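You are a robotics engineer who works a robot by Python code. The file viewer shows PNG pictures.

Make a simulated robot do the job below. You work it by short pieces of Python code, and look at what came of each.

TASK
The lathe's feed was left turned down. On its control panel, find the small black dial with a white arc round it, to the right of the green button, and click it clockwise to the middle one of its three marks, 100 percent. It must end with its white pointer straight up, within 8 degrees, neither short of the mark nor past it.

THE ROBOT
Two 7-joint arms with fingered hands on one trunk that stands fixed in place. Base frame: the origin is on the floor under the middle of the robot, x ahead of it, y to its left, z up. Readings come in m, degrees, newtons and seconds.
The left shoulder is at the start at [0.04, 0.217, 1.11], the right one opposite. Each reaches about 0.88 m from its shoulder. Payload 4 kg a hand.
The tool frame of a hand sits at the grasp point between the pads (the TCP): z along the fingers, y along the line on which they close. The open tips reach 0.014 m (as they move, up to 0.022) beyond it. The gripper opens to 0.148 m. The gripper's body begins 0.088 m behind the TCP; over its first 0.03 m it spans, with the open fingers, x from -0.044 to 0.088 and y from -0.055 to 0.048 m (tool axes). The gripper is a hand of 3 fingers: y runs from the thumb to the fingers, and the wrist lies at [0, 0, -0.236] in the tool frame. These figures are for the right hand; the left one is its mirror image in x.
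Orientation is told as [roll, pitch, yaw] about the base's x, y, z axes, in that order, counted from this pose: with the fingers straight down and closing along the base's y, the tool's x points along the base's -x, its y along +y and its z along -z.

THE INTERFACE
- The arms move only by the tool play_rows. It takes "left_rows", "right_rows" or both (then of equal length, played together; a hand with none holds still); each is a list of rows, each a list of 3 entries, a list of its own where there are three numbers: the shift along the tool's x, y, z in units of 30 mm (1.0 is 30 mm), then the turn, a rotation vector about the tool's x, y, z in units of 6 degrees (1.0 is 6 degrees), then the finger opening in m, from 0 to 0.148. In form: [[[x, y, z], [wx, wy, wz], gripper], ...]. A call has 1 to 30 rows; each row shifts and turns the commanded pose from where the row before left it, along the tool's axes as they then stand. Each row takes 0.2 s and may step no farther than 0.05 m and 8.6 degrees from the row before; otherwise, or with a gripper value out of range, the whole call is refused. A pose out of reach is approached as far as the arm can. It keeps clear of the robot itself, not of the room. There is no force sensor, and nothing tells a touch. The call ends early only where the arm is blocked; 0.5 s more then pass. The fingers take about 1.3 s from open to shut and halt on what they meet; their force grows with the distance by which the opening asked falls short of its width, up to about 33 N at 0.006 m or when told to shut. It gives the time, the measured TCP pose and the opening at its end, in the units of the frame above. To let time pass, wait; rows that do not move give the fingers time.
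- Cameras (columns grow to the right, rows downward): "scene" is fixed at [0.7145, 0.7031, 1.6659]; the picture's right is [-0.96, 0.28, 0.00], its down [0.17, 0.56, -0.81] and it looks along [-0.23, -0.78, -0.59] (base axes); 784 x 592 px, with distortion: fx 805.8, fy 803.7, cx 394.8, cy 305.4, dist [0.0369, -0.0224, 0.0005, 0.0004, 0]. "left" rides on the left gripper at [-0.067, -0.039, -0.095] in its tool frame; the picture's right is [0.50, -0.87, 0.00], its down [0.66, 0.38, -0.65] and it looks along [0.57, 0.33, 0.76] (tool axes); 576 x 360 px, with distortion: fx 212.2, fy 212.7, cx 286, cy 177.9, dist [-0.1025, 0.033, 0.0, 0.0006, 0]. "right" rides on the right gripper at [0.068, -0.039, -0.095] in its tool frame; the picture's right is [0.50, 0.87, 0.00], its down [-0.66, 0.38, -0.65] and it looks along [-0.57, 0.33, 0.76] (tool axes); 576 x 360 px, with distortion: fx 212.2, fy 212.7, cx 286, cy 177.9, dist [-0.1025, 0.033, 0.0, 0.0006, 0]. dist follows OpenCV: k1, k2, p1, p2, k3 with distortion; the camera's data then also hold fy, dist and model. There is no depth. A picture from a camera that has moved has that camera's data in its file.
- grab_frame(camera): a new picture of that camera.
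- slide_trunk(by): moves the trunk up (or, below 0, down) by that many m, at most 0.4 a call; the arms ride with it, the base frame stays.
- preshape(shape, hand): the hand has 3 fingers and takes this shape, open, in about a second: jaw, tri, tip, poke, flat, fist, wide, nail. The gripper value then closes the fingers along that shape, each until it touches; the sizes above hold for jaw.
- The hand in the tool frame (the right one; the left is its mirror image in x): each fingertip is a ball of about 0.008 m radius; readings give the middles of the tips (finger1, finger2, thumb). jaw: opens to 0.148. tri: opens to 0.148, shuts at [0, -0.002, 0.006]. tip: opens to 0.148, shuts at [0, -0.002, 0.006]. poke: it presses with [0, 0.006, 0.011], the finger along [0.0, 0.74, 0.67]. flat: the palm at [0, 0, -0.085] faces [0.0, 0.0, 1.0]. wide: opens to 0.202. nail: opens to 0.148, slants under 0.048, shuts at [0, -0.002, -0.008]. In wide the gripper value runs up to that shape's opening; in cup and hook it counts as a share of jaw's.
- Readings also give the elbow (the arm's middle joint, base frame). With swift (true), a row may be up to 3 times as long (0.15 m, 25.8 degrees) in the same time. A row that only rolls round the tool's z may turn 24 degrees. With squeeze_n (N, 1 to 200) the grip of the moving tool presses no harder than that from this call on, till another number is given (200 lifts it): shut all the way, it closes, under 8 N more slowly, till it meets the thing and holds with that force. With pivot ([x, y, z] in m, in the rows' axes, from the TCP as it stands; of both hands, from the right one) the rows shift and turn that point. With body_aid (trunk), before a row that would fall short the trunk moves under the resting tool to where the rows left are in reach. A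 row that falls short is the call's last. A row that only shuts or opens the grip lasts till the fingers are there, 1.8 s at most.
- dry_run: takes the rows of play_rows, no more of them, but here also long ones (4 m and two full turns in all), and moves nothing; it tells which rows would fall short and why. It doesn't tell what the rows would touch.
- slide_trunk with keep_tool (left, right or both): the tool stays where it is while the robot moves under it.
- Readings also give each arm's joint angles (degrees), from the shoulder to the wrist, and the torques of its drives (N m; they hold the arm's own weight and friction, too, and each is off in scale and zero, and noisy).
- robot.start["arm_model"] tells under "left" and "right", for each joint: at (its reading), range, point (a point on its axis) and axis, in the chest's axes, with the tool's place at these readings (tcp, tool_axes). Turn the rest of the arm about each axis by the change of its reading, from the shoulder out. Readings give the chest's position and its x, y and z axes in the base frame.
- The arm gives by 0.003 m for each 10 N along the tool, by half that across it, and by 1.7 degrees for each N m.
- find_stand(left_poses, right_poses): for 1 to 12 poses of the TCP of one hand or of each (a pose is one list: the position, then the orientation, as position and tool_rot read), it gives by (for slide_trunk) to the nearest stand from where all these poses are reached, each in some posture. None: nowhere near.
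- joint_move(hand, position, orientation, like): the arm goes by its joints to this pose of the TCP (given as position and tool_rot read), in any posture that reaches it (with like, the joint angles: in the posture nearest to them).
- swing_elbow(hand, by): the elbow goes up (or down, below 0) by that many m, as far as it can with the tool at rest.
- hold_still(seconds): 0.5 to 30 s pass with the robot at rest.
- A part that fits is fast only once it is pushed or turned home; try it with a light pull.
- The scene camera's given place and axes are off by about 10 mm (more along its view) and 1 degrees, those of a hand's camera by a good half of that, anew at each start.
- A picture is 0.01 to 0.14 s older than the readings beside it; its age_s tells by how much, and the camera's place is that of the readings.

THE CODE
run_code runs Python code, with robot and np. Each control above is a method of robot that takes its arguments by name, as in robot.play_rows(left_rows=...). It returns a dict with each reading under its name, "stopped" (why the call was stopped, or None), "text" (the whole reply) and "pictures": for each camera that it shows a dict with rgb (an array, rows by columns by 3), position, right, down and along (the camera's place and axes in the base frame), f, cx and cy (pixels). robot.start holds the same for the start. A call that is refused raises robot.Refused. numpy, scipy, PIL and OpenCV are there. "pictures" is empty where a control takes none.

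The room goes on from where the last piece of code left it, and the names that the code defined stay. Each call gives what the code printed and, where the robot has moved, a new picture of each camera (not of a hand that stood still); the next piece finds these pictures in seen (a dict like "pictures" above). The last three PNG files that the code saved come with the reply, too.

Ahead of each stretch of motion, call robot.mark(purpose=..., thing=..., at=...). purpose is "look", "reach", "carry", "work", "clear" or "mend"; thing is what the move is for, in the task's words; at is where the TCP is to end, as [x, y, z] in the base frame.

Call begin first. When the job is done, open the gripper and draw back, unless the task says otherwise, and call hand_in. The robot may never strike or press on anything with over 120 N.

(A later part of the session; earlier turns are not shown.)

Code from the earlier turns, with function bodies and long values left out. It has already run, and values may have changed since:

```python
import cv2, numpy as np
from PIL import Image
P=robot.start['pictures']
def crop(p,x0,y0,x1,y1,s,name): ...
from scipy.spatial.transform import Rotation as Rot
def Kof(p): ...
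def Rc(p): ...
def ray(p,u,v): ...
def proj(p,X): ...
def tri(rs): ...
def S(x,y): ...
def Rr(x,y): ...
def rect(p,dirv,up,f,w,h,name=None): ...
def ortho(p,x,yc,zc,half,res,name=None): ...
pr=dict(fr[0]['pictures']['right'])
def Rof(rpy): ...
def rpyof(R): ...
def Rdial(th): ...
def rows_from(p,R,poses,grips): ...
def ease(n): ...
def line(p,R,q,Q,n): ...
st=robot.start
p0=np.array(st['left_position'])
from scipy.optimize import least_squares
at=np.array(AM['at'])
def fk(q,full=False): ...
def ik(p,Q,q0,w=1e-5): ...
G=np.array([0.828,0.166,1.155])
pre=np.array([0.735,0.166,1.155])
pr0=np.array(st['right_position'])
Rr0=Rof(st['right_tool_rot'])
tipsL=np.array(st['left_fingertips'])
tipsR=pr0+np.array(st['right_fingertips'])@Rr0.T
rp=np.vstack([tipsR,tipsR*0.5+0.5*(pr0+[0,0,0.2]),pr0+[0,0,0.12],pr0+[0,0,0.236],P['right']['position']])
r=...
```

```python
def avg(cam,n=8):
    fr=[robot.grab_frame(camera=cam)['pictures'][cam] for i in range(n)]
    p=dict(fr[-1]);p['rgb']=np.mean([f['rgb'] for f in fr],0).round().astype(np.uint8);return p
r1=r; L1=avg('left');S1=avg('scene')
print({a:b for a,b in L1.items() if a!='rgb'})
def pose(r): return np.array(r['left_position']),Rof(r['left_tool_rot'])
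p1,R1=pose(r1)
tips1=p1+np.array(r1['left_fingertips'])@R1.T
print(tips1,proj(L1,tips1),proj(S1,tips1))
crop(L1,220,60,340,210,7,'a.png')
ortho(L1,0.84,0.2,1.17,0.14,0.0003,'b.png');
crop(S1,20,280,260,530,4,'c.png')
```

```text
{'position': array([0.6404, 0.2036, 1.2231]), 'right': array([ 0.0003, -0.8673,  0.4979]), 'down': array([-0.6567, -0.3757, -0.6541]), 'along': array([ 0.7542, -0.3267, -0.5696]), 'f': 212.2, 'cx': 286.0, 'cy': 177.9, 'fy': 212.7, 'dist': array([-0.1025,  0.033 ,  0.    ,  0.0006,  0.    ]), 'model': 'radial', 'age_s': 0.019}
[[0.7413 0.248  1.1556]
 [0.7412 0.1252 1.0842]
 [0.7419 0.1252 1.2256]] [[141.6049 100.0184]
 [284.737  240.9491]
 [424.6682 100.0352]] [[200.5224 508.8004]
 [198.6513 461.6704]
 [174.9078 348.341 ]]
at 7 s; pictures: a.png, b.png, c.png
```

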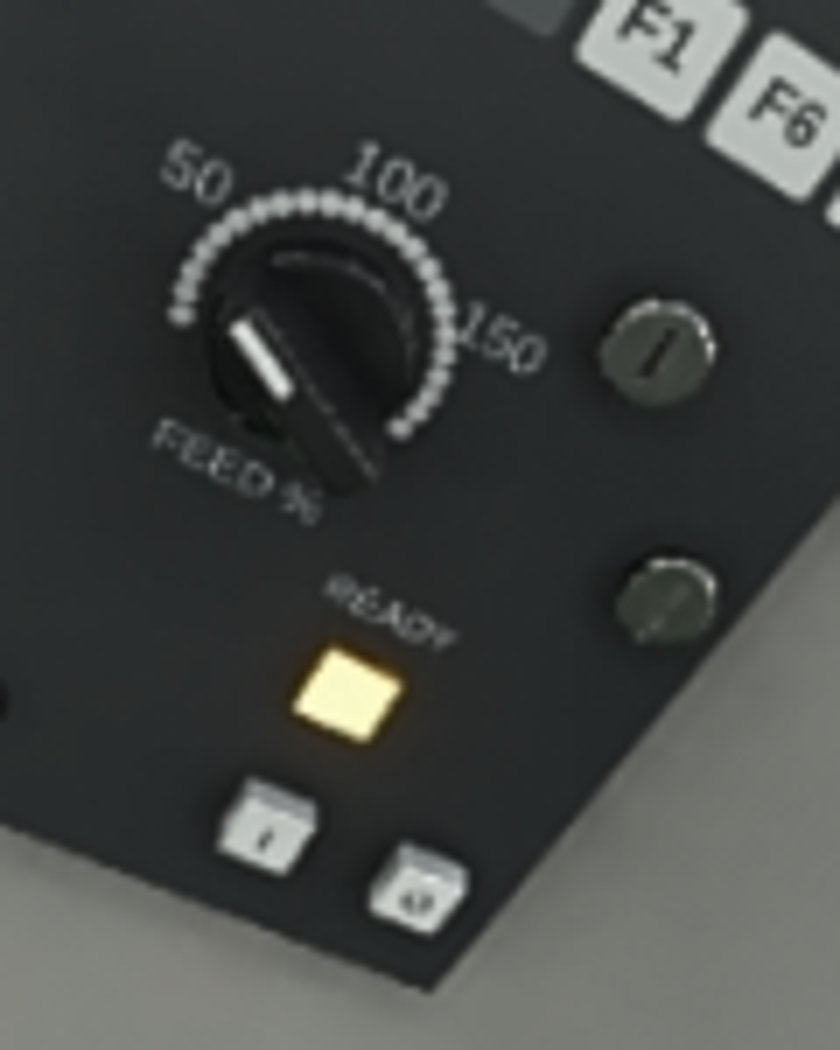

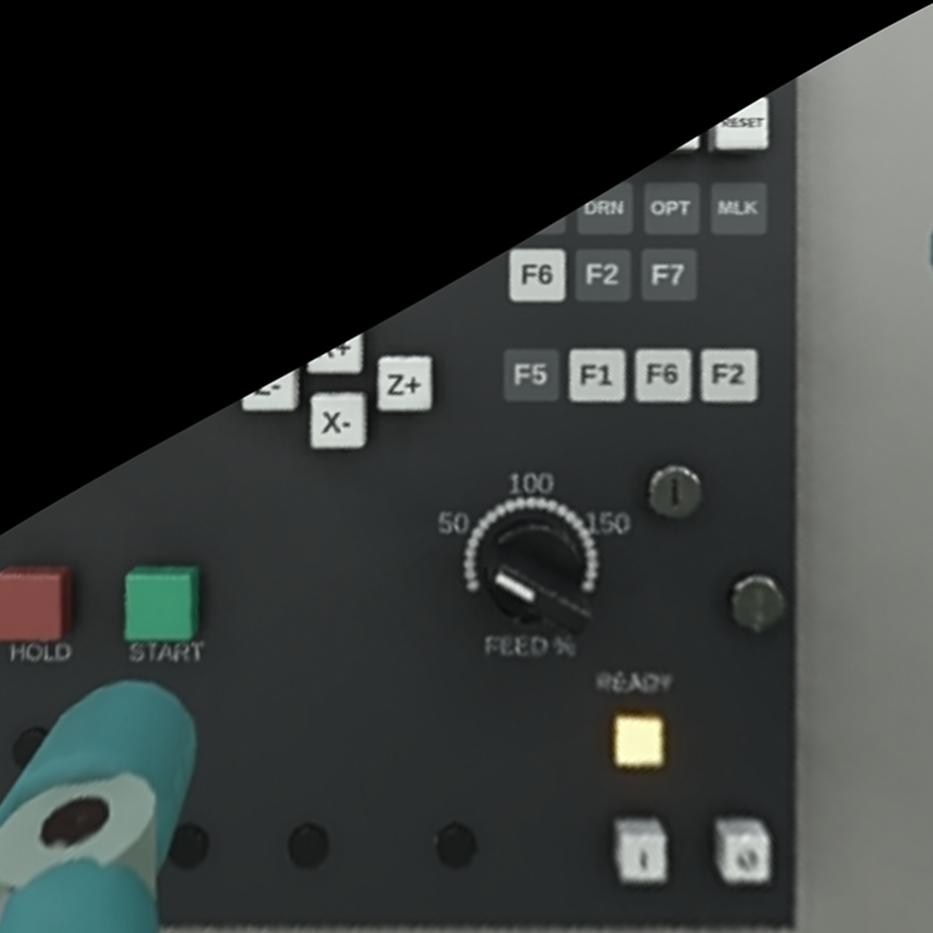

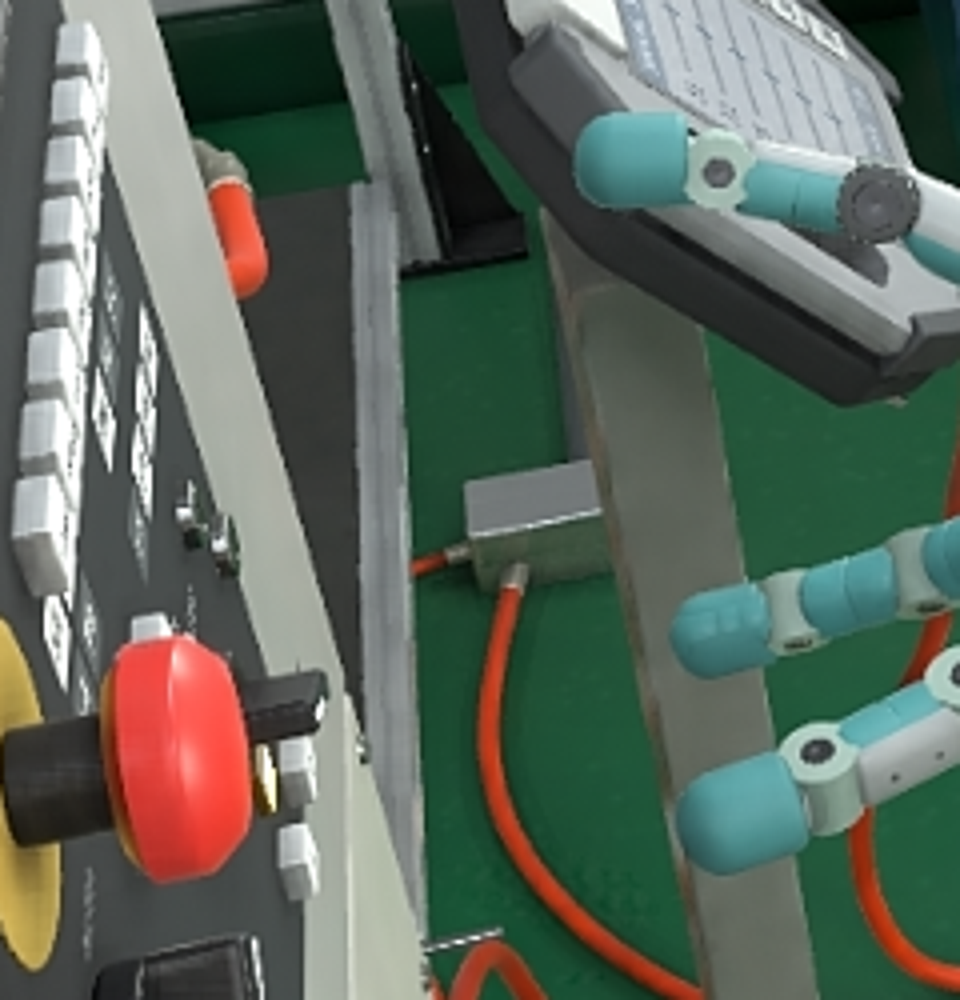

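```python
def gcrop(p,x0,y0,x1,y1,s,gain=1.0,step=10):
    im=cv2.resize(np.clip(p['rgb'][y0:y1,x0:x1]*gain,0,255).astype(np.uint8),None,fx=s,fy=s,interpolation=cv2.INTER_CUBIC)
    for x in range((x0+step-1)//step*step,x1,step):
        X=int((x-x0+.5)*s);cv2.line(im,(X,0),(X,6),(255,255,0),1);cv2.putText(im,str(x),(X-10,18),0,0.35,(255,255,0))
    for y in range((y0+step-1)//step*step,y1,step):
        Y=int((y-y0+.5)*s);cv2.line(im,(0,Y),(6,Y),(255,255,0),1);cv2.putText(im,str(y),(8,Y+4),0,0.35,(255,255,0))
    return im
def blob(p,u,v,rad,dark=True):
    g=p['rgb'].astype(float).mean(2);s=8
    x0,y0=int(u-rad),int(v-rad);w=g[y0:y0+2*rad+1,x0:x0+2*rad+1]
    w=cv2.resize(w,None,fx=s,fy=s,interpolation=cv2.INTER_CUBIC)
    if not dark: w=-w
    c=w[int((v-y0+.5)*s),int((u-x0+.5)*s)]
    th=(c+np.percentile(w,75))/2
    n,lab=cv2.connectedComponents((w<th).astype(np.uint8))
    m=lab==lab[int((v-y0+.5)*s),int((u-x0+.5)*s)]
    yy,xx=np.nonzero(m);return np.array([(xx.mean()+.5)/s-.5+x0,(yy.mean()+.5)/s-.5+y0]),m.sum()/s/s
for u,v,rad in [(113,110,14),(85,176,22),(455,110,14)]: print('L',blob(L1,u,v,rad))
for u,v,rad in [(125,128,12),(436,130,12),(452,195,19)]: print('R',blob(pr,u,v,rad))
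Image.fromarray(np.hstack([gcrop(L1,30,70,170,220,4),gcrop(L1,400,70,540,220,4)])).save('a.png')
Image.fromarray(np.hstack([gcrop(pr,50,85,190,235,4),gcrop(pr,380,85,520,235,4)])).save('b.png')
Image.fromarray(gcrop(S1,150,290,320,510,5)).save('c.png')
```

```text
L (array([112.931 , 110.0071]), np.float64(182.265625))
L (array([ 85.4462, 175.9681]), np.float64(565.515625))
L (array([454.8848, 109.156 ]), np.float64(183.046875))
R (array([125.1683, 127.5228]), np.float64(146.71875))
R (array([435.9061, 129.7474]), np.float64(142.40625))
R (array([452.6941, 194.635 ]), np.float64(404.859375))
at 7 s; pictures: a.png, b.png, c.png
```

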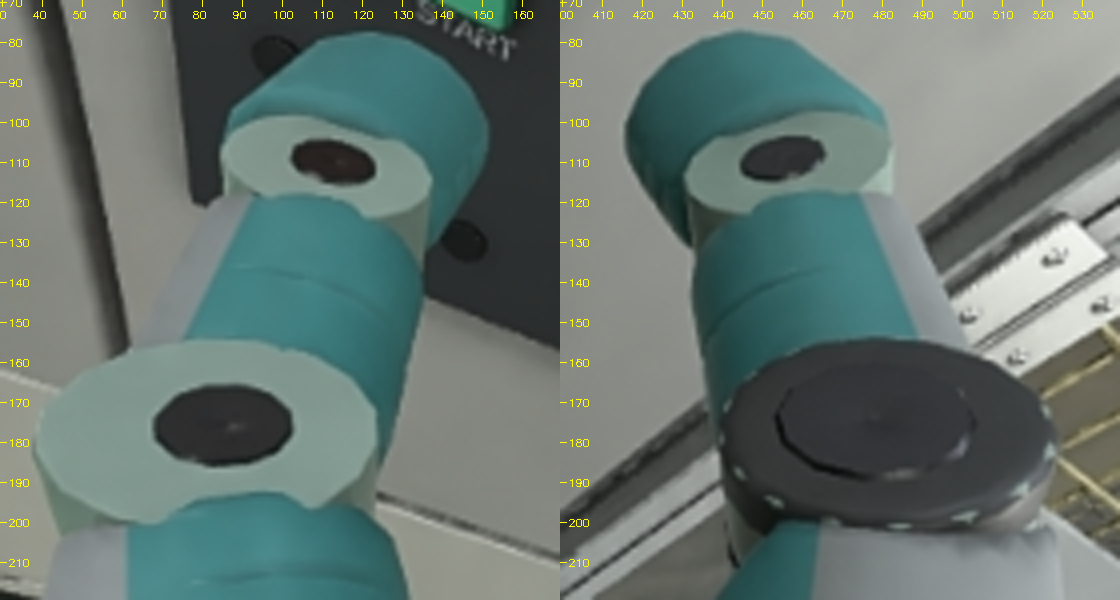

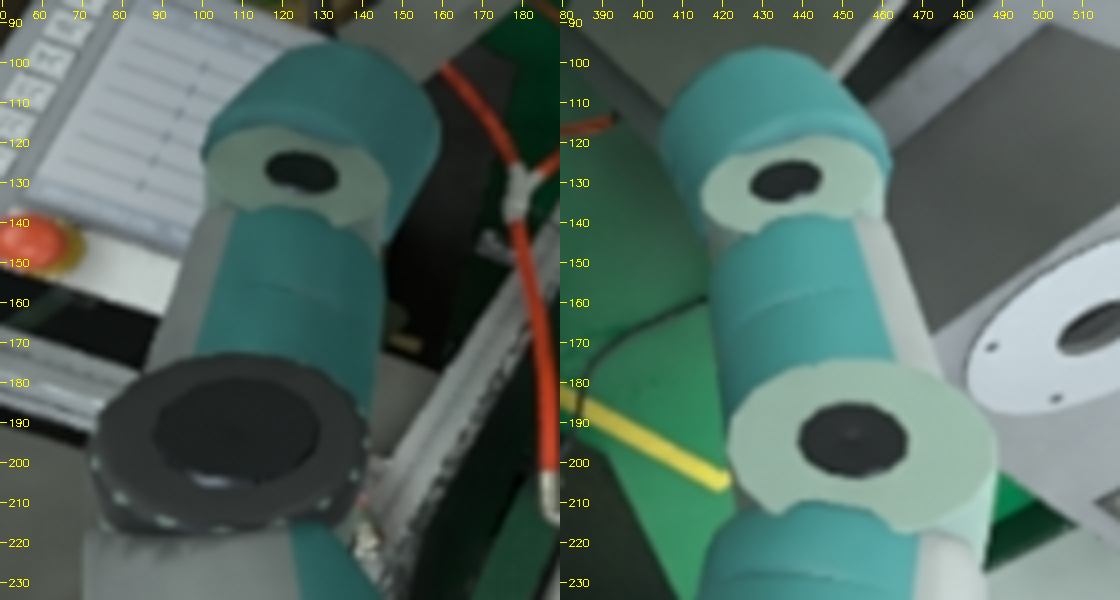

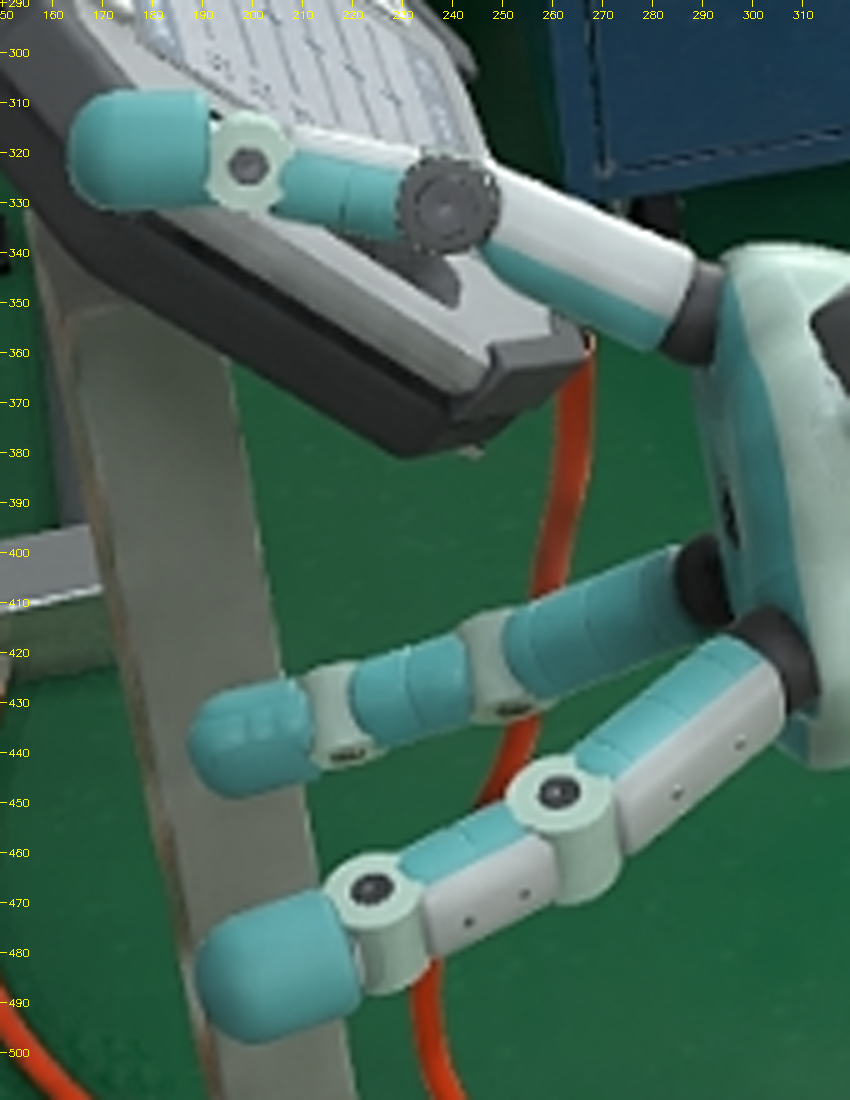

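```python
Lp={'yel':blob(L1,269.3,159,9,False)[0],'ptr':blob(L1,257,111,7,False)[0],'w1':np.array([220+420/7-.5,60+897/7-.5]),'w2':np.array([220+266/7-.5,60+835/7-.5]),
    's1':np.array([220+657/7-.5,60+358/7-.5]),'s2':np.array([220+665/7-.5,60+607/7-.5]),'corner':np.array([220+430/7-.5,60+993/7-.5])}
def o2px(p,x,yc,zc,half,res,u,v): return proj(p,np.array([x,yc+half-u*res,zc+half-v*res]))[0]
for n,(u,v) in {'F1':(597,376),'F6':(663,376),'F2':(729,376),'F6u':(537,275),'Zp':(405,384),'reset':(742,124),'hole':(455,845),'arc':(531,565)}.items(): Lp[n]=o2px(L1,0.84,0.2,1.17,0.14,0.0003,u,v)
Rp={}
for n,(u,v) in {'F1':(522,363),'F6':(570,363),'F2':(618,363),'F6u':(479,290),'Zp':(381,372),'reset':(615,187),'hole':(424,701),'yel':(549,623),'w1':(622,702),'w2':(549,702),'s1':(573,444),'s2':(632,524),'corner':(673,755),'arc':(478,497),'ptr':(434,514)}.items(): Rp[n]=o2px(pr,0.84,0.2,1.19,0.16,0.0004,u,v)
def sc(x,y): return np.array([60+(x+.5)/12-.5,420+(y+.5)/12-.5])
def sc4(x,y): return np.array([(x+.5)/4-.5,280+(y+.5)/4-.5])
Sp={'ptr':sc(482,447),'w1':sc(455,620),'w2':sc(455,885),'yel':sc(335,660),'reset':sc4(177,70),'s1':sc4(279,518),'s2':sc4(314,545),'F6u':sc4(184,418)}
pR,RR=pr0,Rr0
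def fpt(ang,par,side,mir=1):
    e=np.array([np.cos(ang),np.sin(ang),0]);t=np.array([-np.sin(ang),np.cos(ang),0])
    X=par[0]*e+np.array([0,0,par[1]])+side*par[2]*t;X[0]*=mir;return X
A1,A2,AT=np.radians([150,30,270])   # left hand's finger1, finger2, thumb
def adj(p,d):
    q=dict(p);Rm=Rc(p)@Rot.from_rotvec(np.radians(d[3:])).as_matrix()
    q['position']=np.array(p['position'])+Rc(p)@d[:3];q['right'],q['down'],q['along']=Rm.T;return q
names=sorted(Lp)
flat=['F1','F6','F2','F6u','hole','arc','corner']
def unpack(x):
    return x[0:6],x[6:12],x[12:18],x[18:21],x[21:24],x[24:27],x[27:30],x[30:33],dict(zip(names,x[33:33+3*len(names)].reshape(-1,3)))
def res(x,extra=None):
    dL,dR,dS,D,M,MT,T,pl,X=unpack(x)
    cL,cR,cS=adj(L1,dL),adj(pr,dR),adj(S1,dS);o=[]
    o+=[dL/[.004,.004,.006,.6,.6,.6],dR/[.004,.004,.006,.6,.6,.6],dS/[.008,.008,.014,1,1,1]]
    W=lambda v:p1+R1@v;WR=lambda v:pR+RR@v
    for ang,par,sd,uv,sg in [(A1,D,1,(112.93,110.0),.7),(A1,M,1,(85.45,175.97),.7),(AT,D,-1,(454.88,109.16),.7),(AT,MT,-1,(478.5,174.5),1.5),(A2,T,0,(284.5,248.5),1.5)]:
        o.append((proj(cL,W(fpt(ang,par,sd)))[0]-uv)/sg)
    for ang,par,sd,uv,sg in [(A1,D,1,(435.9,129.75),.7),(A1,M,1,(452.7,194.6),.7),(AT,D,-1,(125.17,127.52),.7),(AT,MT,-1,(108.5,192.5),1.5),(A2,T,0,(283.3,251.5),1.5)]:
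        o.append((proj(cR,WR(fpt(ang,par,sd,-1)))[0]-uv)/sg)
    for ang,par,sd,uv,sg in [(AT,D,-1,(199,322.3),.7),(AT,MT,-1,(239.2,330.3),.7),(A1,D,1,(224,467.3),.7),(A1,M,1,(261.2,447.8),.7),(A2,D,1,(219,440.3),.7),(A2,M,1,(252,431.3),.7),(AT,T,0,(173.5,320),1.5),(A1,T,0,(200,485.5),1.5),(A2,T,0,(197,438),1.5)]:
        o.append((proj(cS,W(fpt(ang,par,sd)))[0]-uv)/sg)
    o.append((T-[0.082,0.0055,0])/[.001,.0012,1e-4])
    for n in names:
        o.append((proj(cL,X[n])[0]-Lp[n])/.5)
        if n in Rp:o.append((proj(cR,X[n])[0]-Rp[n])/.5)
        if n in Sp:o.append((proj(cS,X[n])[0]-Sp[n])/[1,2.5])
        if n in flat:o.append([(X[n][0]-pl[0]-pl[1]*(X[n][1]-.166)-pl[2]*(X[n][2]-1.155))/.0007])
    o.append(pl[1:]/[.05,.01])
    return np.concatenate(o)
X0=[]
for n in names:
    o,d=ray(L1,*Lp[n]);X0.append(o+d*(0.84-o[0])/d[0])
x0=np.r_[np.zeros(18),[.08,-.015,.009],[.07,-.045,.009],[.07,-.045,.011],[.082,.005,0],[.84,0,0],np.ravel(X0)]
sol=least_squares(res,x0,x_scale='jac',loss='soft_l1')
U=unpack(sol.x);print(sol.cost,len(sol.fun));
for a in U[:8]:print(a)
for n in names:print(n,U[8][n])
print(res(sol.x).round(1))
cov=np.linalg.inv(sol.jac.T@sol.jac);sd=unpack(np.sqrt(np.diag(cov)));print(sd[0],sd[7],sd[8]['arc'],sd[8]['ptr'])
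```

```text
9.518460174370652 144
[-0.0006 -0.0035  0.0058 -0.0483  0.0919 -0.0959]
[ 0.0026 -0.0075 -0.0028  0.075   0.6829 -0.2334]
[-0.0067  0.0107  0.0005 -0.8251  0.64   -0.4809]
[ 0.079  -0.0157  0.0083]
[ 0.0673 -0.0479  0.0089]
[ 0.0666 -0.0481  0.0099]
[0.0832 0.005  0.    ]
[ 0.8425 -0.0055 -0.003 ]
F1 [0.8423 0.1616 1.1964]
F2 [0.8426 0.1227 1.1964]
F6 [0.8425 0.1422 1.1964]
F6u [0.8423 0.1793 1.226 ]
Zp [0.8366 0.2175 1.1947]
arc [0.8425 0.1808 1.1408]
corner [0.8433 0.1027 1.0337]
hole [0.8426 0.203  1.0582]
ptr [0.8179 0.1879 1.1454]
reset [0.8363 0.1218 1.269 ]
s1 [0.839  0.1397 1.163 ]
s2 [0.8388 0.1161 1.1309]
w1 [0.8359 0.1202 1.0612]
w2 [0.8359 0.1498 1.061 ]
yel [0.8386 0.1503 1.0917]
[-0.1 -0.9  1.  -0.1  0.2 -0.2  0.6 -1.9 -0.5  0.1  1.1 -0.4 -0.8  1.3  0.  -0.8  0.6 -0.5  0.  -0.4  0.   0.1 -0.2  0.1 -0.   0.1  0.3  0.2  0.5 -0.1 -0.1
 -0.4 -0.   0.6 -0.  -0.1 -0.8  0.  -0.1  0.3  0.  -0.  -0.5 -0.1  0.3  0.3  0.2  0.2  0.7 -0.4  0.   0.5 -0.4 -1.2 -0.4 -0.2  1.2 -0.4  0.  -0.1 -0.  -0.3
  0.1 -0.1 -0.1  0.1 -0.1  0.3 -0.  -0.1  0.  -0.2  0.2 -0.1  0.  -0.1 -0.2 -0.1  0.1  0.2  0.1 -0.   0.1  0.1  0.2  0.1 -0.1  0.2 -0.2  0.   0.3 -0.1  0.9
 -0.4  0.1 -0.1  0.1 -0.3  0.4  0.  -0.   0.1 -0.1  0.4  0.   0.1  0.1 -0.   0.2 -0.4 -0.2  0.1 -0.  -0.3 -0.2 -0.9  0.1 -0.3  0.1 -0.2 -0.1 -0.6  0.1  0.2
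 -0.   0.2  0.1  0.3 -0.2 -0.1  0.1  0.1  0.1  0.2  0.   0.4 -0.2  0.1 -0.   0.2 -0.1 -0.6 -0.1 -0.3]
[0.0009 0.0013 0.0016 0.3237 0.3905 0.173 ] [0.0018 0.0261 0.0088] [0.002  0.001  0.0012] [0.0018 0.0009 0.001 ]
at 7 s; pictures: none, as the robot has not moved
```

```python
dL,dS=U[0],U[2]
C=U[8]['arc'].copy()
cL=adj(L1,dL)
def dialview(c,x,gain=2.2,half=0.035,res_=0.0001):
    im=np.clip(ortho(c,x,C[1],C[2],half,res_)*gain,0,255).astype(np.uint8).copy();n=im.shape[0]//2
    cv2.drawMarker(im,(n,n),(255,0,0),0,30,1)
    for rr in (0.015,0.019): cv2.circle(im,(n,n),int(rr/res_),(255,0,0),1)
    return im
Image.fromarray(np.hstack([dialview(cL,0.8425),dialview(cL,0.818)])).save('a.png')
```

```text
at 7 s; pictures: a.png
```

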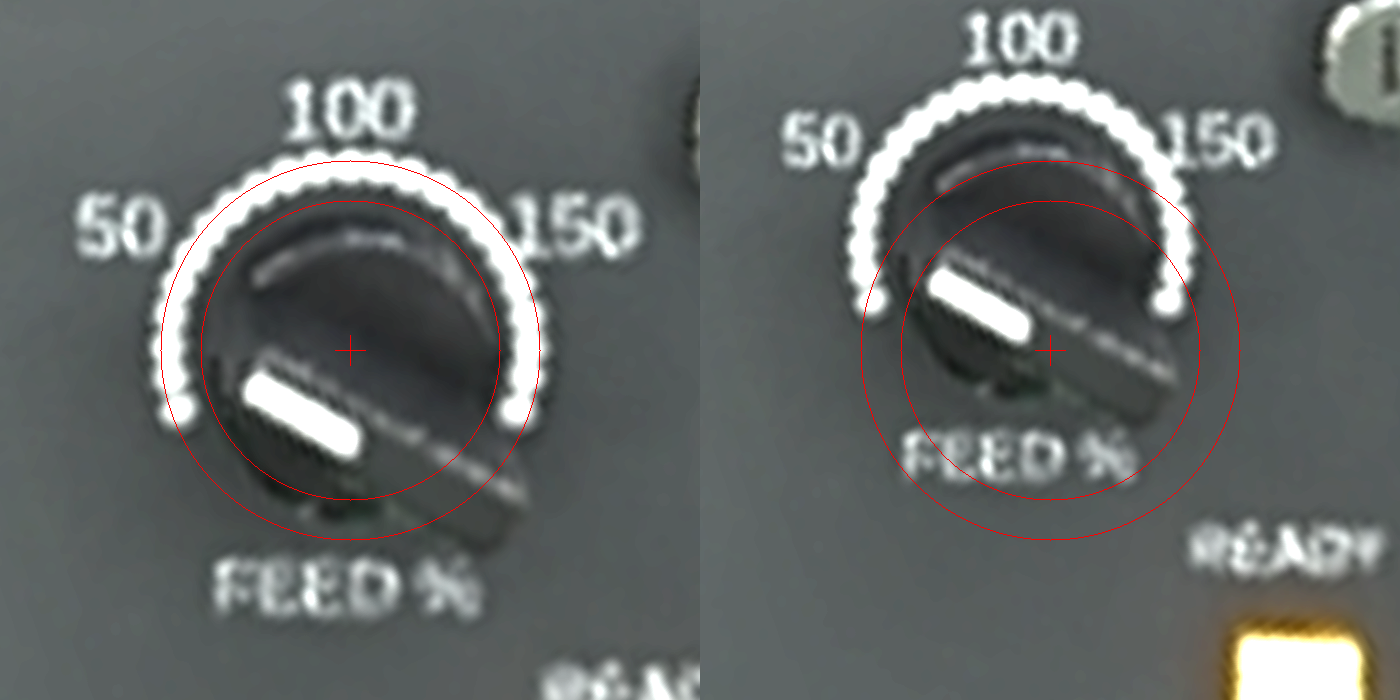

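```python
tgt=np.array([0.812,C[1],C[2]])
n=9;ss=ease(n);poses=[]
for i,s in enumerate(ss):
    l=min(1,s/0.7);l=l*l*(3-2*l)*0.5+0.5*l
    q=p1+(tgt-p1)*np.array([s,l,l])
    poses.append((q,R1@Rot.from_rotvec(Rot.from_matrix(R1.T@Rdial(-60)).as_rotvec()*l).as_matrix()))
grips=[0.125,0.10,0.078,0.058,0.044,0.044,0.044,0.044,0.044]
rows=rows_from(p1,R1,poses,grips)
g2=np.array([0.817,C[1],C[2]])
test=rows_from(p1,R1,poses+[(g2,Rdial(t)) for t in range(-60,11,10)]+[(g2-[0.04*k,0,0],Rdial(10)) for k in (1,2,3)],grips+[0.044]*11)
d=robot.dry_run(left_rows=test);print(d['text'])
if 'fall short' not in d['text'] or 'no row' in d['text'].lower():
    robot.mark(purpose='reach',thing='small black feed dial',at=[0.817,float(C[1]),float(C[2])])
    r2=robot.play_rows(left_rows=rows);print(r2['text'])
```

```text
every row is in reach
left fingertips at the last pose, as now bent (base frame): [[0.702, 0.209, 1.218], [0.703, 0.233, 1.078], [0.703, 0.1, 1.126]]
time_s: 9.4
left_position: [0.8119, 0.1805, 1.1403]
left_tool_rot: [-90.2, -30.1, 90.2]
left_gripper_width: 0.0388
left_shape: jaw
left_fingertips: [[-0.0148, 0.009, 0.0031], [0.0159, 0.0091, 0.0031], [0.0, -0.024, 0.0023]]
left_joint angles: [112.0, 25.0, -124.5, 80.4, 21.2, -56.3, -78.2]
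left_joint torques: [20.73, -1.49, 6.68, -2.86, -0.67, -0.52, 0.05]
left_elbow: [0.3631, 0.3497, 1.2264]
right_position: [0.3132, -0.0223, 1.3026]
right_tool_rot: [0.0, 0.2, 0.0]
right_gripper_width: 0.1478
right_shape: jaw
right_fingertips: [[0.0707, 0.0407, 0.0056], [-0.0706, 0.041, 0.0057], [-0.0003, -0.0817, 0.0059]]
right_joint angles: [144.9, 11.9, -84.4, 77.6, -97.9, 148.7, 109.4]
right_joint torques: [10.75, 2.24, 3.03, -2.71, -0.06, 0.05, -0.07]
right_elbow: [0.2465, -0.2621, 1.4116]
left joints allow a turn about the tool's z of: [110.0, -360.0]
trunk travel left (down, up): [-0.28, 0.226]
chest position: [0.0062, 0.0012, 1.1111]
chest axes: [[1.0, 0.0, -0.0045], [0.0, 1.0, -0.0006], [0.0045, 0.0006, 1.0]]
at 9 s; pictures: scene, left
```

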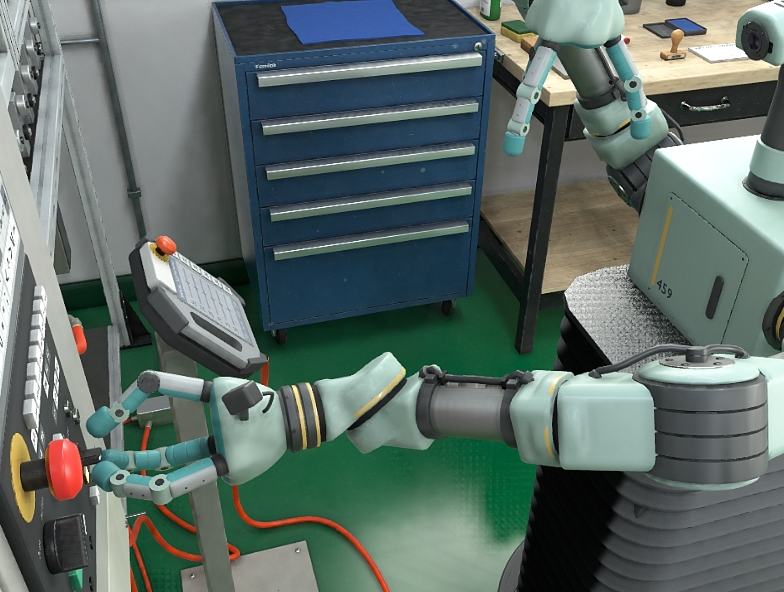

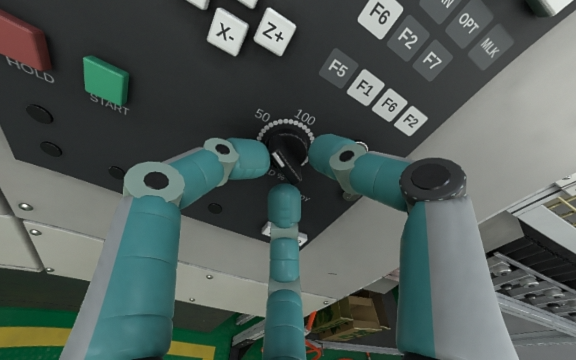

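```python
L2=avg('left');S2=avg('scene');p2,R2=pose(r2)
cL2=adj(L2,dL);cS2=adj(S2,dS)
tips2=p2+np.array(r2['left_fingertips'])@R2.T;print(tips2)
def barpts(th,x):
    b=np.array([0,-np.sin(np.radians(th)),np.cos(np.radians(th))]);n=np.cross([1,0,0],b)
    return np.array([np.array([x,C[1],C[2]])+b*0.0135*i+n*0.00375*j for i,j in[(1,1),(1,-1),(-1,-1),(-1,1)]])
def over(c,x0,y0,x1,y1,s,tips,th,gain=1.5):
    im=gcrop(c,x0,y0,x1,y1,s,gain);T=lambda X:((proj(c,X)-[x0,y0]+.5)*s).astype(np.int32)
    cv2.polylines(im,[T(barpts(th,0.818))],True,(255,0,0),1)
    for t in tips:
        a=T(t)[0];cv2.circle(im,tuple(map(int,a)),int(s*c['f']*0.008/np.linalg.norm(t-c['position'])),(255,255,0),1)
    return im
Image.fromarray(over(cL2,200,90,380,240,6,tips2,-60)).save('a.png')
Image.fromarray(over(cS2,60,360,190,520,6,tips2,-60,1.1)).save('b.png')
Image.fromarray(np.hstack([dialview(cL2,0.8425),dialview(cL2,0.818)])).save('c.png')
```

```text
[[0.815  0.1978 1.1399]
 [0.8151 0.1713 1.1245]
 [0.8142 0.1685 1.1611]]
at 9 s; pictures: a.png, b.png, c.png
```

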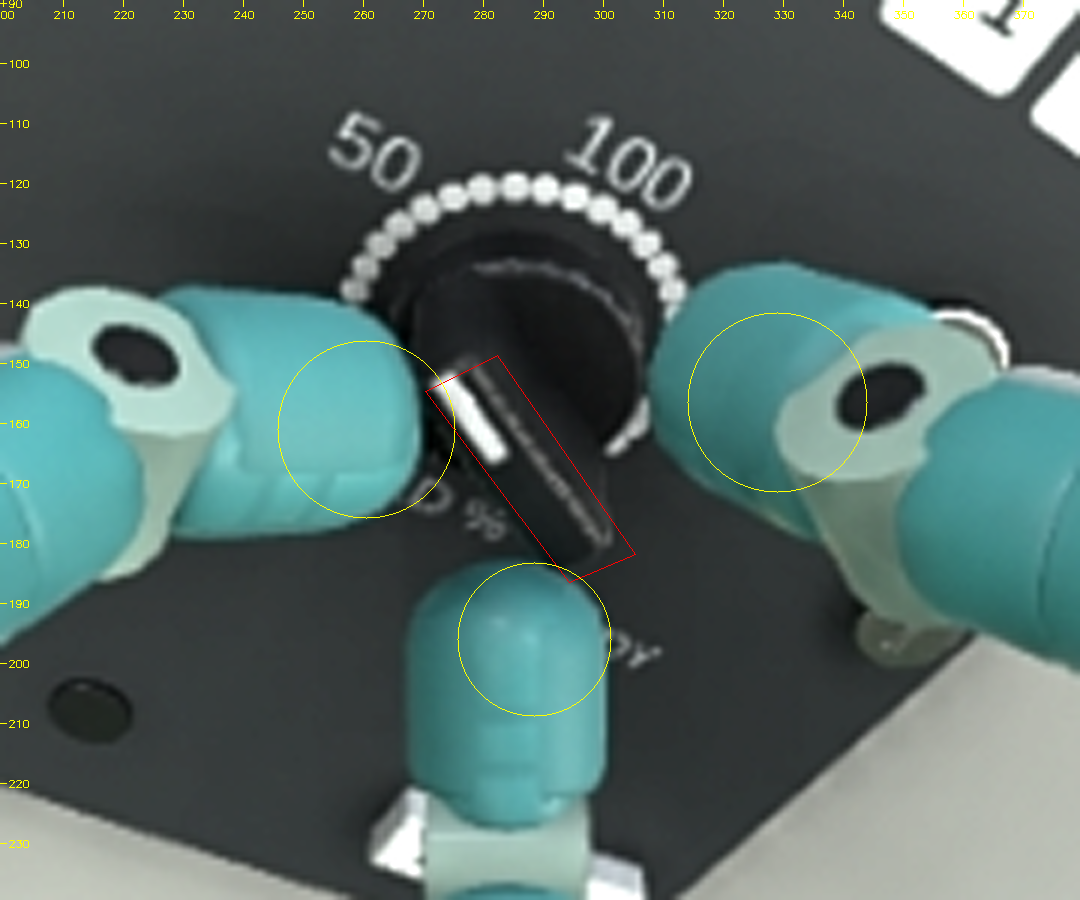

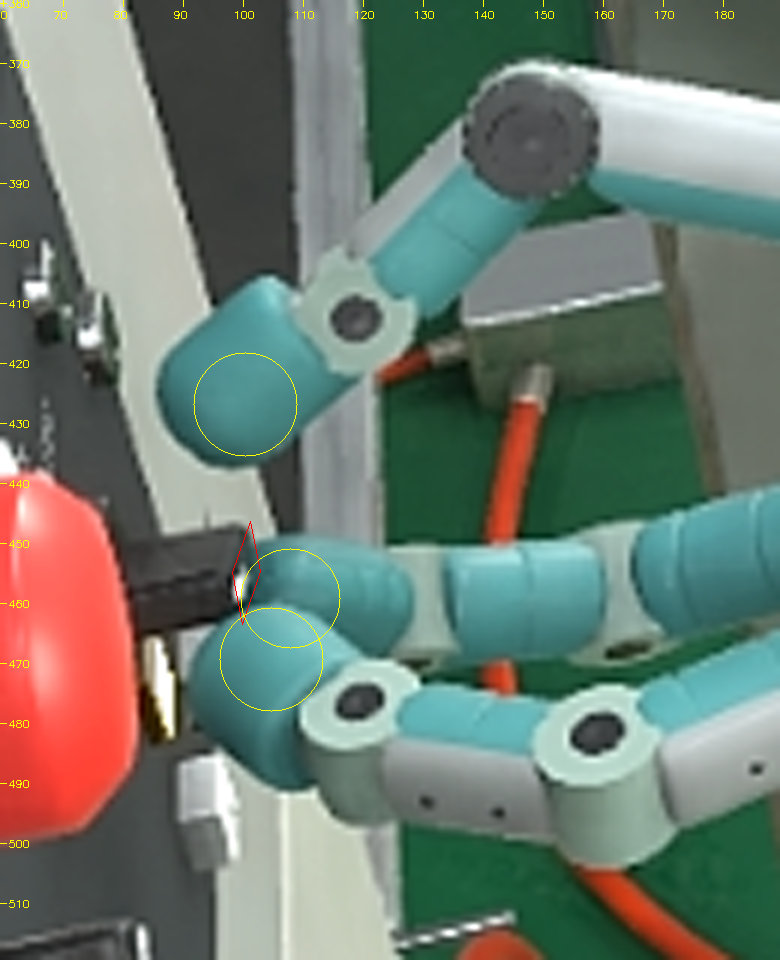

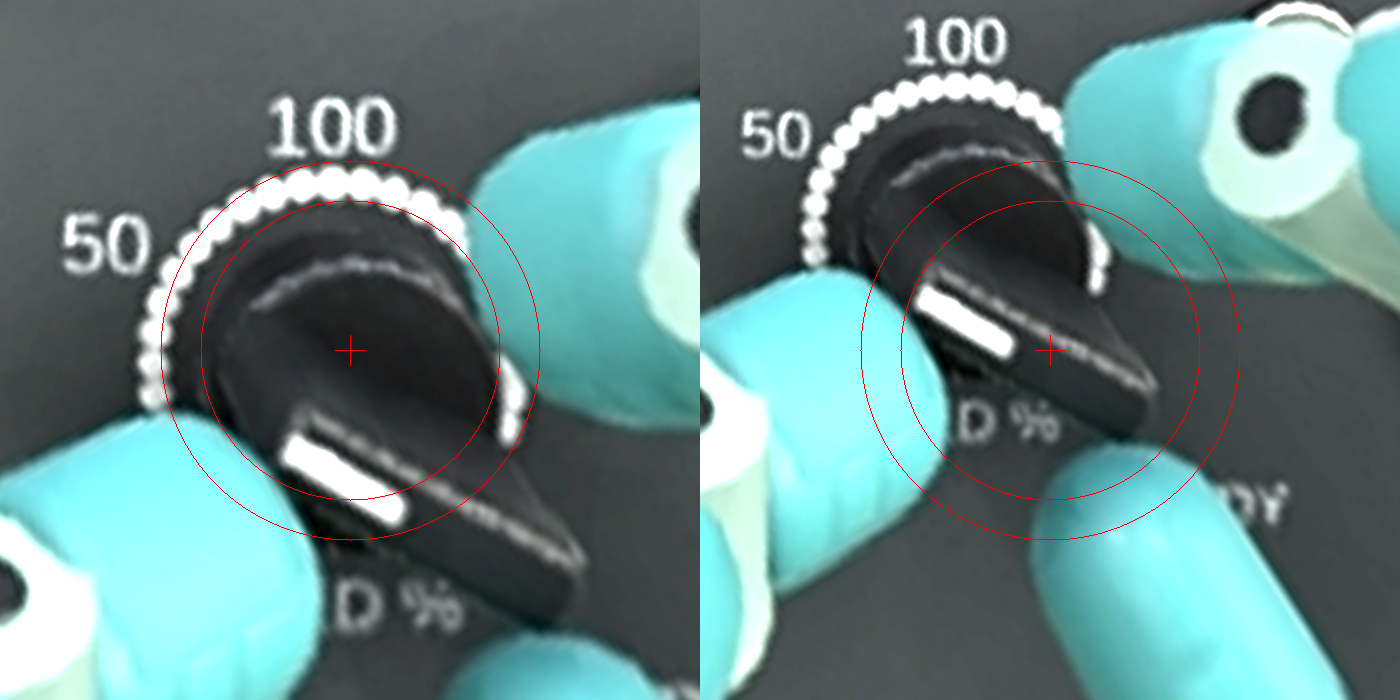

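```python
# second left view: panel features
guess={n:proj(cL2,U[8][n])[0] for n in names}
im=cv2.resize(L2['rgb'],None,fx=2.5,fy=2.5,interpolation=cv2.INTER_CUBIC)
# match rectified patches between view 1 and view 2
Lp2={}
for n in ['F1','F6','F2','F6u','Zp','hole','ptr','arc']:
    X=U[8][n];h=0.011;off=np.zeros(2)
    if n=='ptr':h=0.005
    if n=='arc':off=np.array([0,0.022]);h=0.008
    a=ortho(cL,X[0],X[1]+off[0],X[2]+off[1],h,0.0001).mean(2).astype(np.float32)
    b=ortho(cL2,X[0],X[1]+off[0],X[2]+off[1],h+0.005,0.0001).mean(2).astype(np.float32)
    m=cv2.matchTemplate(b,a,cv2.TM_CCOEFF_NORMED);_,mx,_,loc=cv2.minMaxLoc(m)
    dy,dz=-(loc[0]-50)*1e-4,-(loc[1]-50)*1e-4
    Lp2[n]=proj(cL2,X+[0,dy,dz])[0];print(n,round(mx,2),dy,dz)
def res2(x):
    dL,dR,dS,D,M,MT,T,pl,X=unpack(x[:-6]);e=x[-6:]
    c=adj(L2,dL+e)
    return np.concatenate([res(x[:-6]),e/[.0005,.0005,.0005,.2,.2,.2]]+[(proj(c,X[n])[0]-Lp2[n])/.4 for n in Lp2])
sol2=least_squares(res2,np.r_[sol.x,np.zeros(6)],x_scale='jac',loss='soft_l1')
U2=unpack(sol2.x[:-6]);print(sol2.cost,sol2.x[-6:])
for a in U2[:8]:print(a)
for n in ('arc','ptr'):print(n,U2[8][n])
c2=adj(L2,U2[0]+sol2.x[-6:]);s2=adj(S2,U2[2])
tool=lambda X:R2.T@(X-p2)
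for n,a,b in [('f1D',blob(L2,222,148.5,10)[0],blob(S2,119.5,476.5,6)[0]),('f1M',blob(L2,156,180,18)[0],blob(S2,159,481.5,7)[0]),('tD',blob(L2,346,155.5,10)[0],blob(S2,118.5,412.5,6)[0]),
   ('f1tip',(251,158),(102.5,475)),('f2tip',(284,199),(108,458.5)),('ttip',(327,152),(97,425.5))]:
    X,e=tri([ray(c2,*a),ray(s2,*b)]);print(n,X,tool(X),np.round(e,4))
print('arc in tool',tool(U2[8]['arc']),'ptr',tool(U2[8]['ptr']))
```

```text
F1 0.99 0.0017000000000000001 -0.0018000000000000002
F6 0.99 0.0018000000000000002 -0.0018000000000000002
F2 0.99 0.0018000000000000002 -0.0018000000000000002
F6u 0.78 0.0016 -0.0022
Zp 0.98 0.0015 -0.0019
hole 0.94 0.0016 -0.0021000000000000003
ptr 0.91 0.0014 -0.0016
arc 0.96 0.0016 -0.0017000000000000001
13.230852965840104 [ 0.0011 -0.0002 -0.0004  0.16    0.2578  0.1219]
[ 0.     -0.0037  0.0053 -0.1265 -0.1617 -0.1992]
[ 0.0024 -0.0077 -0.0034  0.0772  0.7467 -0.1808]
[-0.0066  0.0092 -0.0024 -0.8943  0.6744 -0.5737]
[ 0.0794 -0.0157  0.0085]
[ 0.0676 -0.0481  0.0091]
[ 0.067  -0.0483  0.0102]
[0.0835 0.005  0.    ]
[ 0.8431 -0.0044 -0.001 ]
arc [0.843  0.1812 1.1405]
ptr [0.8181 0.1882 1.1453]
f1D [0.8024 0.2176 1.1481] [-0.036   0.0118 -0.0094] [0.0002 0.0002]
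f1M [0.7718 0.2329 1.1488] [-0.0497  0.0188 -0.0399] [0.0001 0.0001]
tD [0.797  0.171  1.1751] [-0.0093 -0.035  -0.0148] [0.0002 0.0002]
f1tip [0.8176 0.2019 1.1385] [-0.0176  0.0123  0.0058] [0.0005 0.0005]
f2tip [0.8149 0.1711 1.1235] [0.0166 0.0098 0.003 ] [0.001 0.001]
ttip [0.8168 0.1686 1.1633] [-0.0012 -0.0259  0.005 ] [0.0001 0.0001]
arc in tool [-0.0006  0.0003  0.0311] ptr [-0.0091 -0.0004  0.0063]
at 9 s; pictures: none, as the robot has not moved
```

```python
for L,p,R in ((L1,p1,R1),(L2,p2,R2)):
    print(R.T@(L['position']-p),(R.T@Rc(L)).T.round(4).tolist())
cA=adj(L1,U2[0]);camT=R1.T@(cA['position']-p1);camR=R1.T@Rc(cA)
def camat(L,p,R):
    q=dict(L);q['position']=p+R@camT;q['right'],q['down'],q['along']=(R@camR).T;return q
c=camat(L2,p2,R2)
for n in ('arc','ptr','F1','hole'):
    o,d=ray(c,*Lp2[n]);X=o+d*(U2[8][n][0]-o[0])/d[0];print(n,X,X-U2[8][n],tool(X))
print(proj(c,tips2))
Image.fromarray(over(c,200,90,380,240,6,tips2,-60)).save('a.png')
d=robot.dry_run(left_rows=[[[0,0,0],[0,0,0],0.06]]);print(d['text'])
```

```text
[-0.0662 -0.0399 -0.0956] [[0.5021, -0.8648, -0.0012], [0.6544, 0.3809, -0.6534], [0.5654, 0.3273, 0.7571]]
[-0.0672 -0.0373 -0.0947] [[0.4986, -0.8668, 0.0], [0.655, 0.3769, -0.6549], [0.5676, 0.3265, 0.7557]]
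arc [0.843  0.1802 1.1404] [ 0.     -0.001  -0.0001] [ 0.0003 -0.0002  0.0311]
ptr [0.8181 0.1871 1.1452] [ 0.     -0.0011 -0.0001] [-0.0081 -0.0009  0.0063]
F1 [0.843  0.1606 1.1965] [ 0.     -0.0013  0.0002] [-0.0108 -0.0586  0.0312]
hole [0.843  0.2032 1.0564] [ 0.     -0.0004 -0.0009] [0.0226 0.084  0.0308]
[[256.0168 161.5385]
 [284.5026 196.0977]
 [323.4189 156.8577]]
every row is in reach
left fingertips at the last pose, as now bent (base frame): [[0.814, 0.199, 1.141], [0.815, 0.171, 1.125], [0.814, 0.169, 1.162]]
at 9 s; pictures: scene, a.png
```

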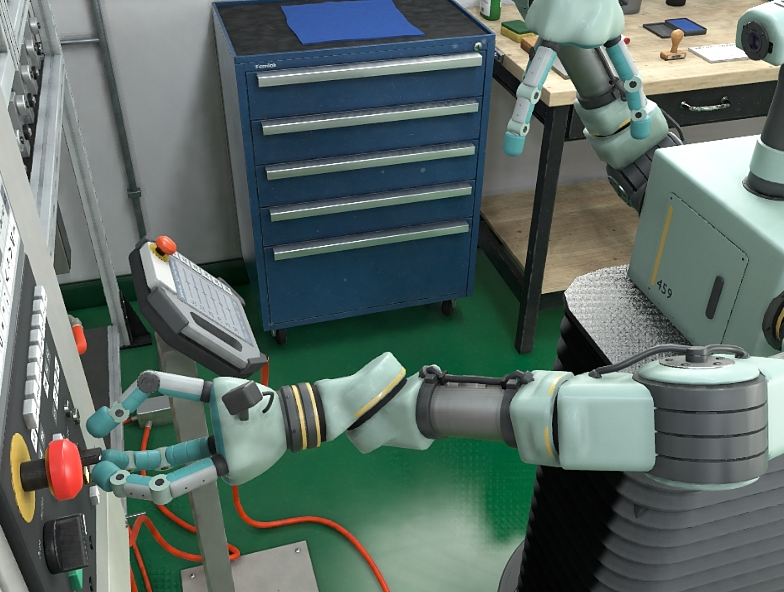

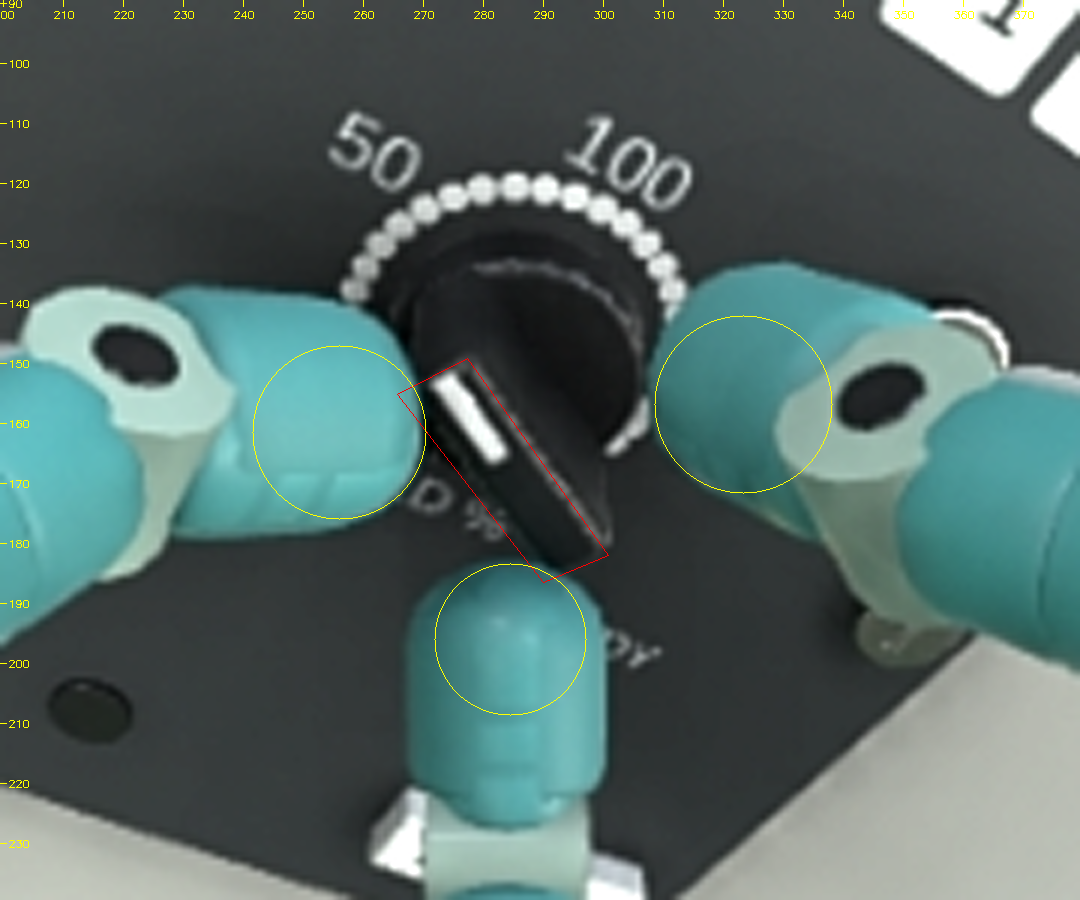

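```python
robot.mark(purpose='reach',thing='small black feed dial',at=[0.8195,0.1806,1.1405])
r3=robot.play_rows(left_rows=[[[0,0,0],[0,0,0],0.060],[[0,0,0.001/0.03],[0,0,0],0.060],[[0,0,0.003/0.03],[0,0,0],0.060],[[0,0,0.0032/0.03],[0,0,0],0.060]])
def show(r):
    for k in ('stopped','time_s','left_position','left_tool_rot','left_gripper_width','left_fingertips','left_joint angles','left_joint torques'):print(k,r[k])
show(r3)
p3,R3=pose(r3);L3=avg('left',4);S3=avg('scene',4);tips3=p3+np.array(r3['left_fingertips'])@R3.T
Image.fromarray(over(camat(L3,p3,R3),200,90,380,240,6,tips3,-60)).save('a.png')
Image.fromarray(over(adj(S3,U2[2]),50,360,180,520,6,tips3,-60,1.1)).save('b.png')
```

```text
stopped None
time_s 11.1
left_position [0.8194, 0.1795, 1.1416]
left_tool_rot [-90.2, -30.0, 90.2]
left_gripper_width 0.061
left_fingertips [[-0.0334, 0.0185, 0.0057], [0.033, 0.0186, 0.006], [0.0, -0.0384, 0.0064]]
left_joint angles [111.6, 24.2, -124.5, 78.0, 20.8, -54.6, -78.6]
left_joint torques [20.06, -1.59, 6.05, -2.83, -0.52, -0.34, 0.0]
at 11 s; pictures: scene, left, a.png, b.png
```

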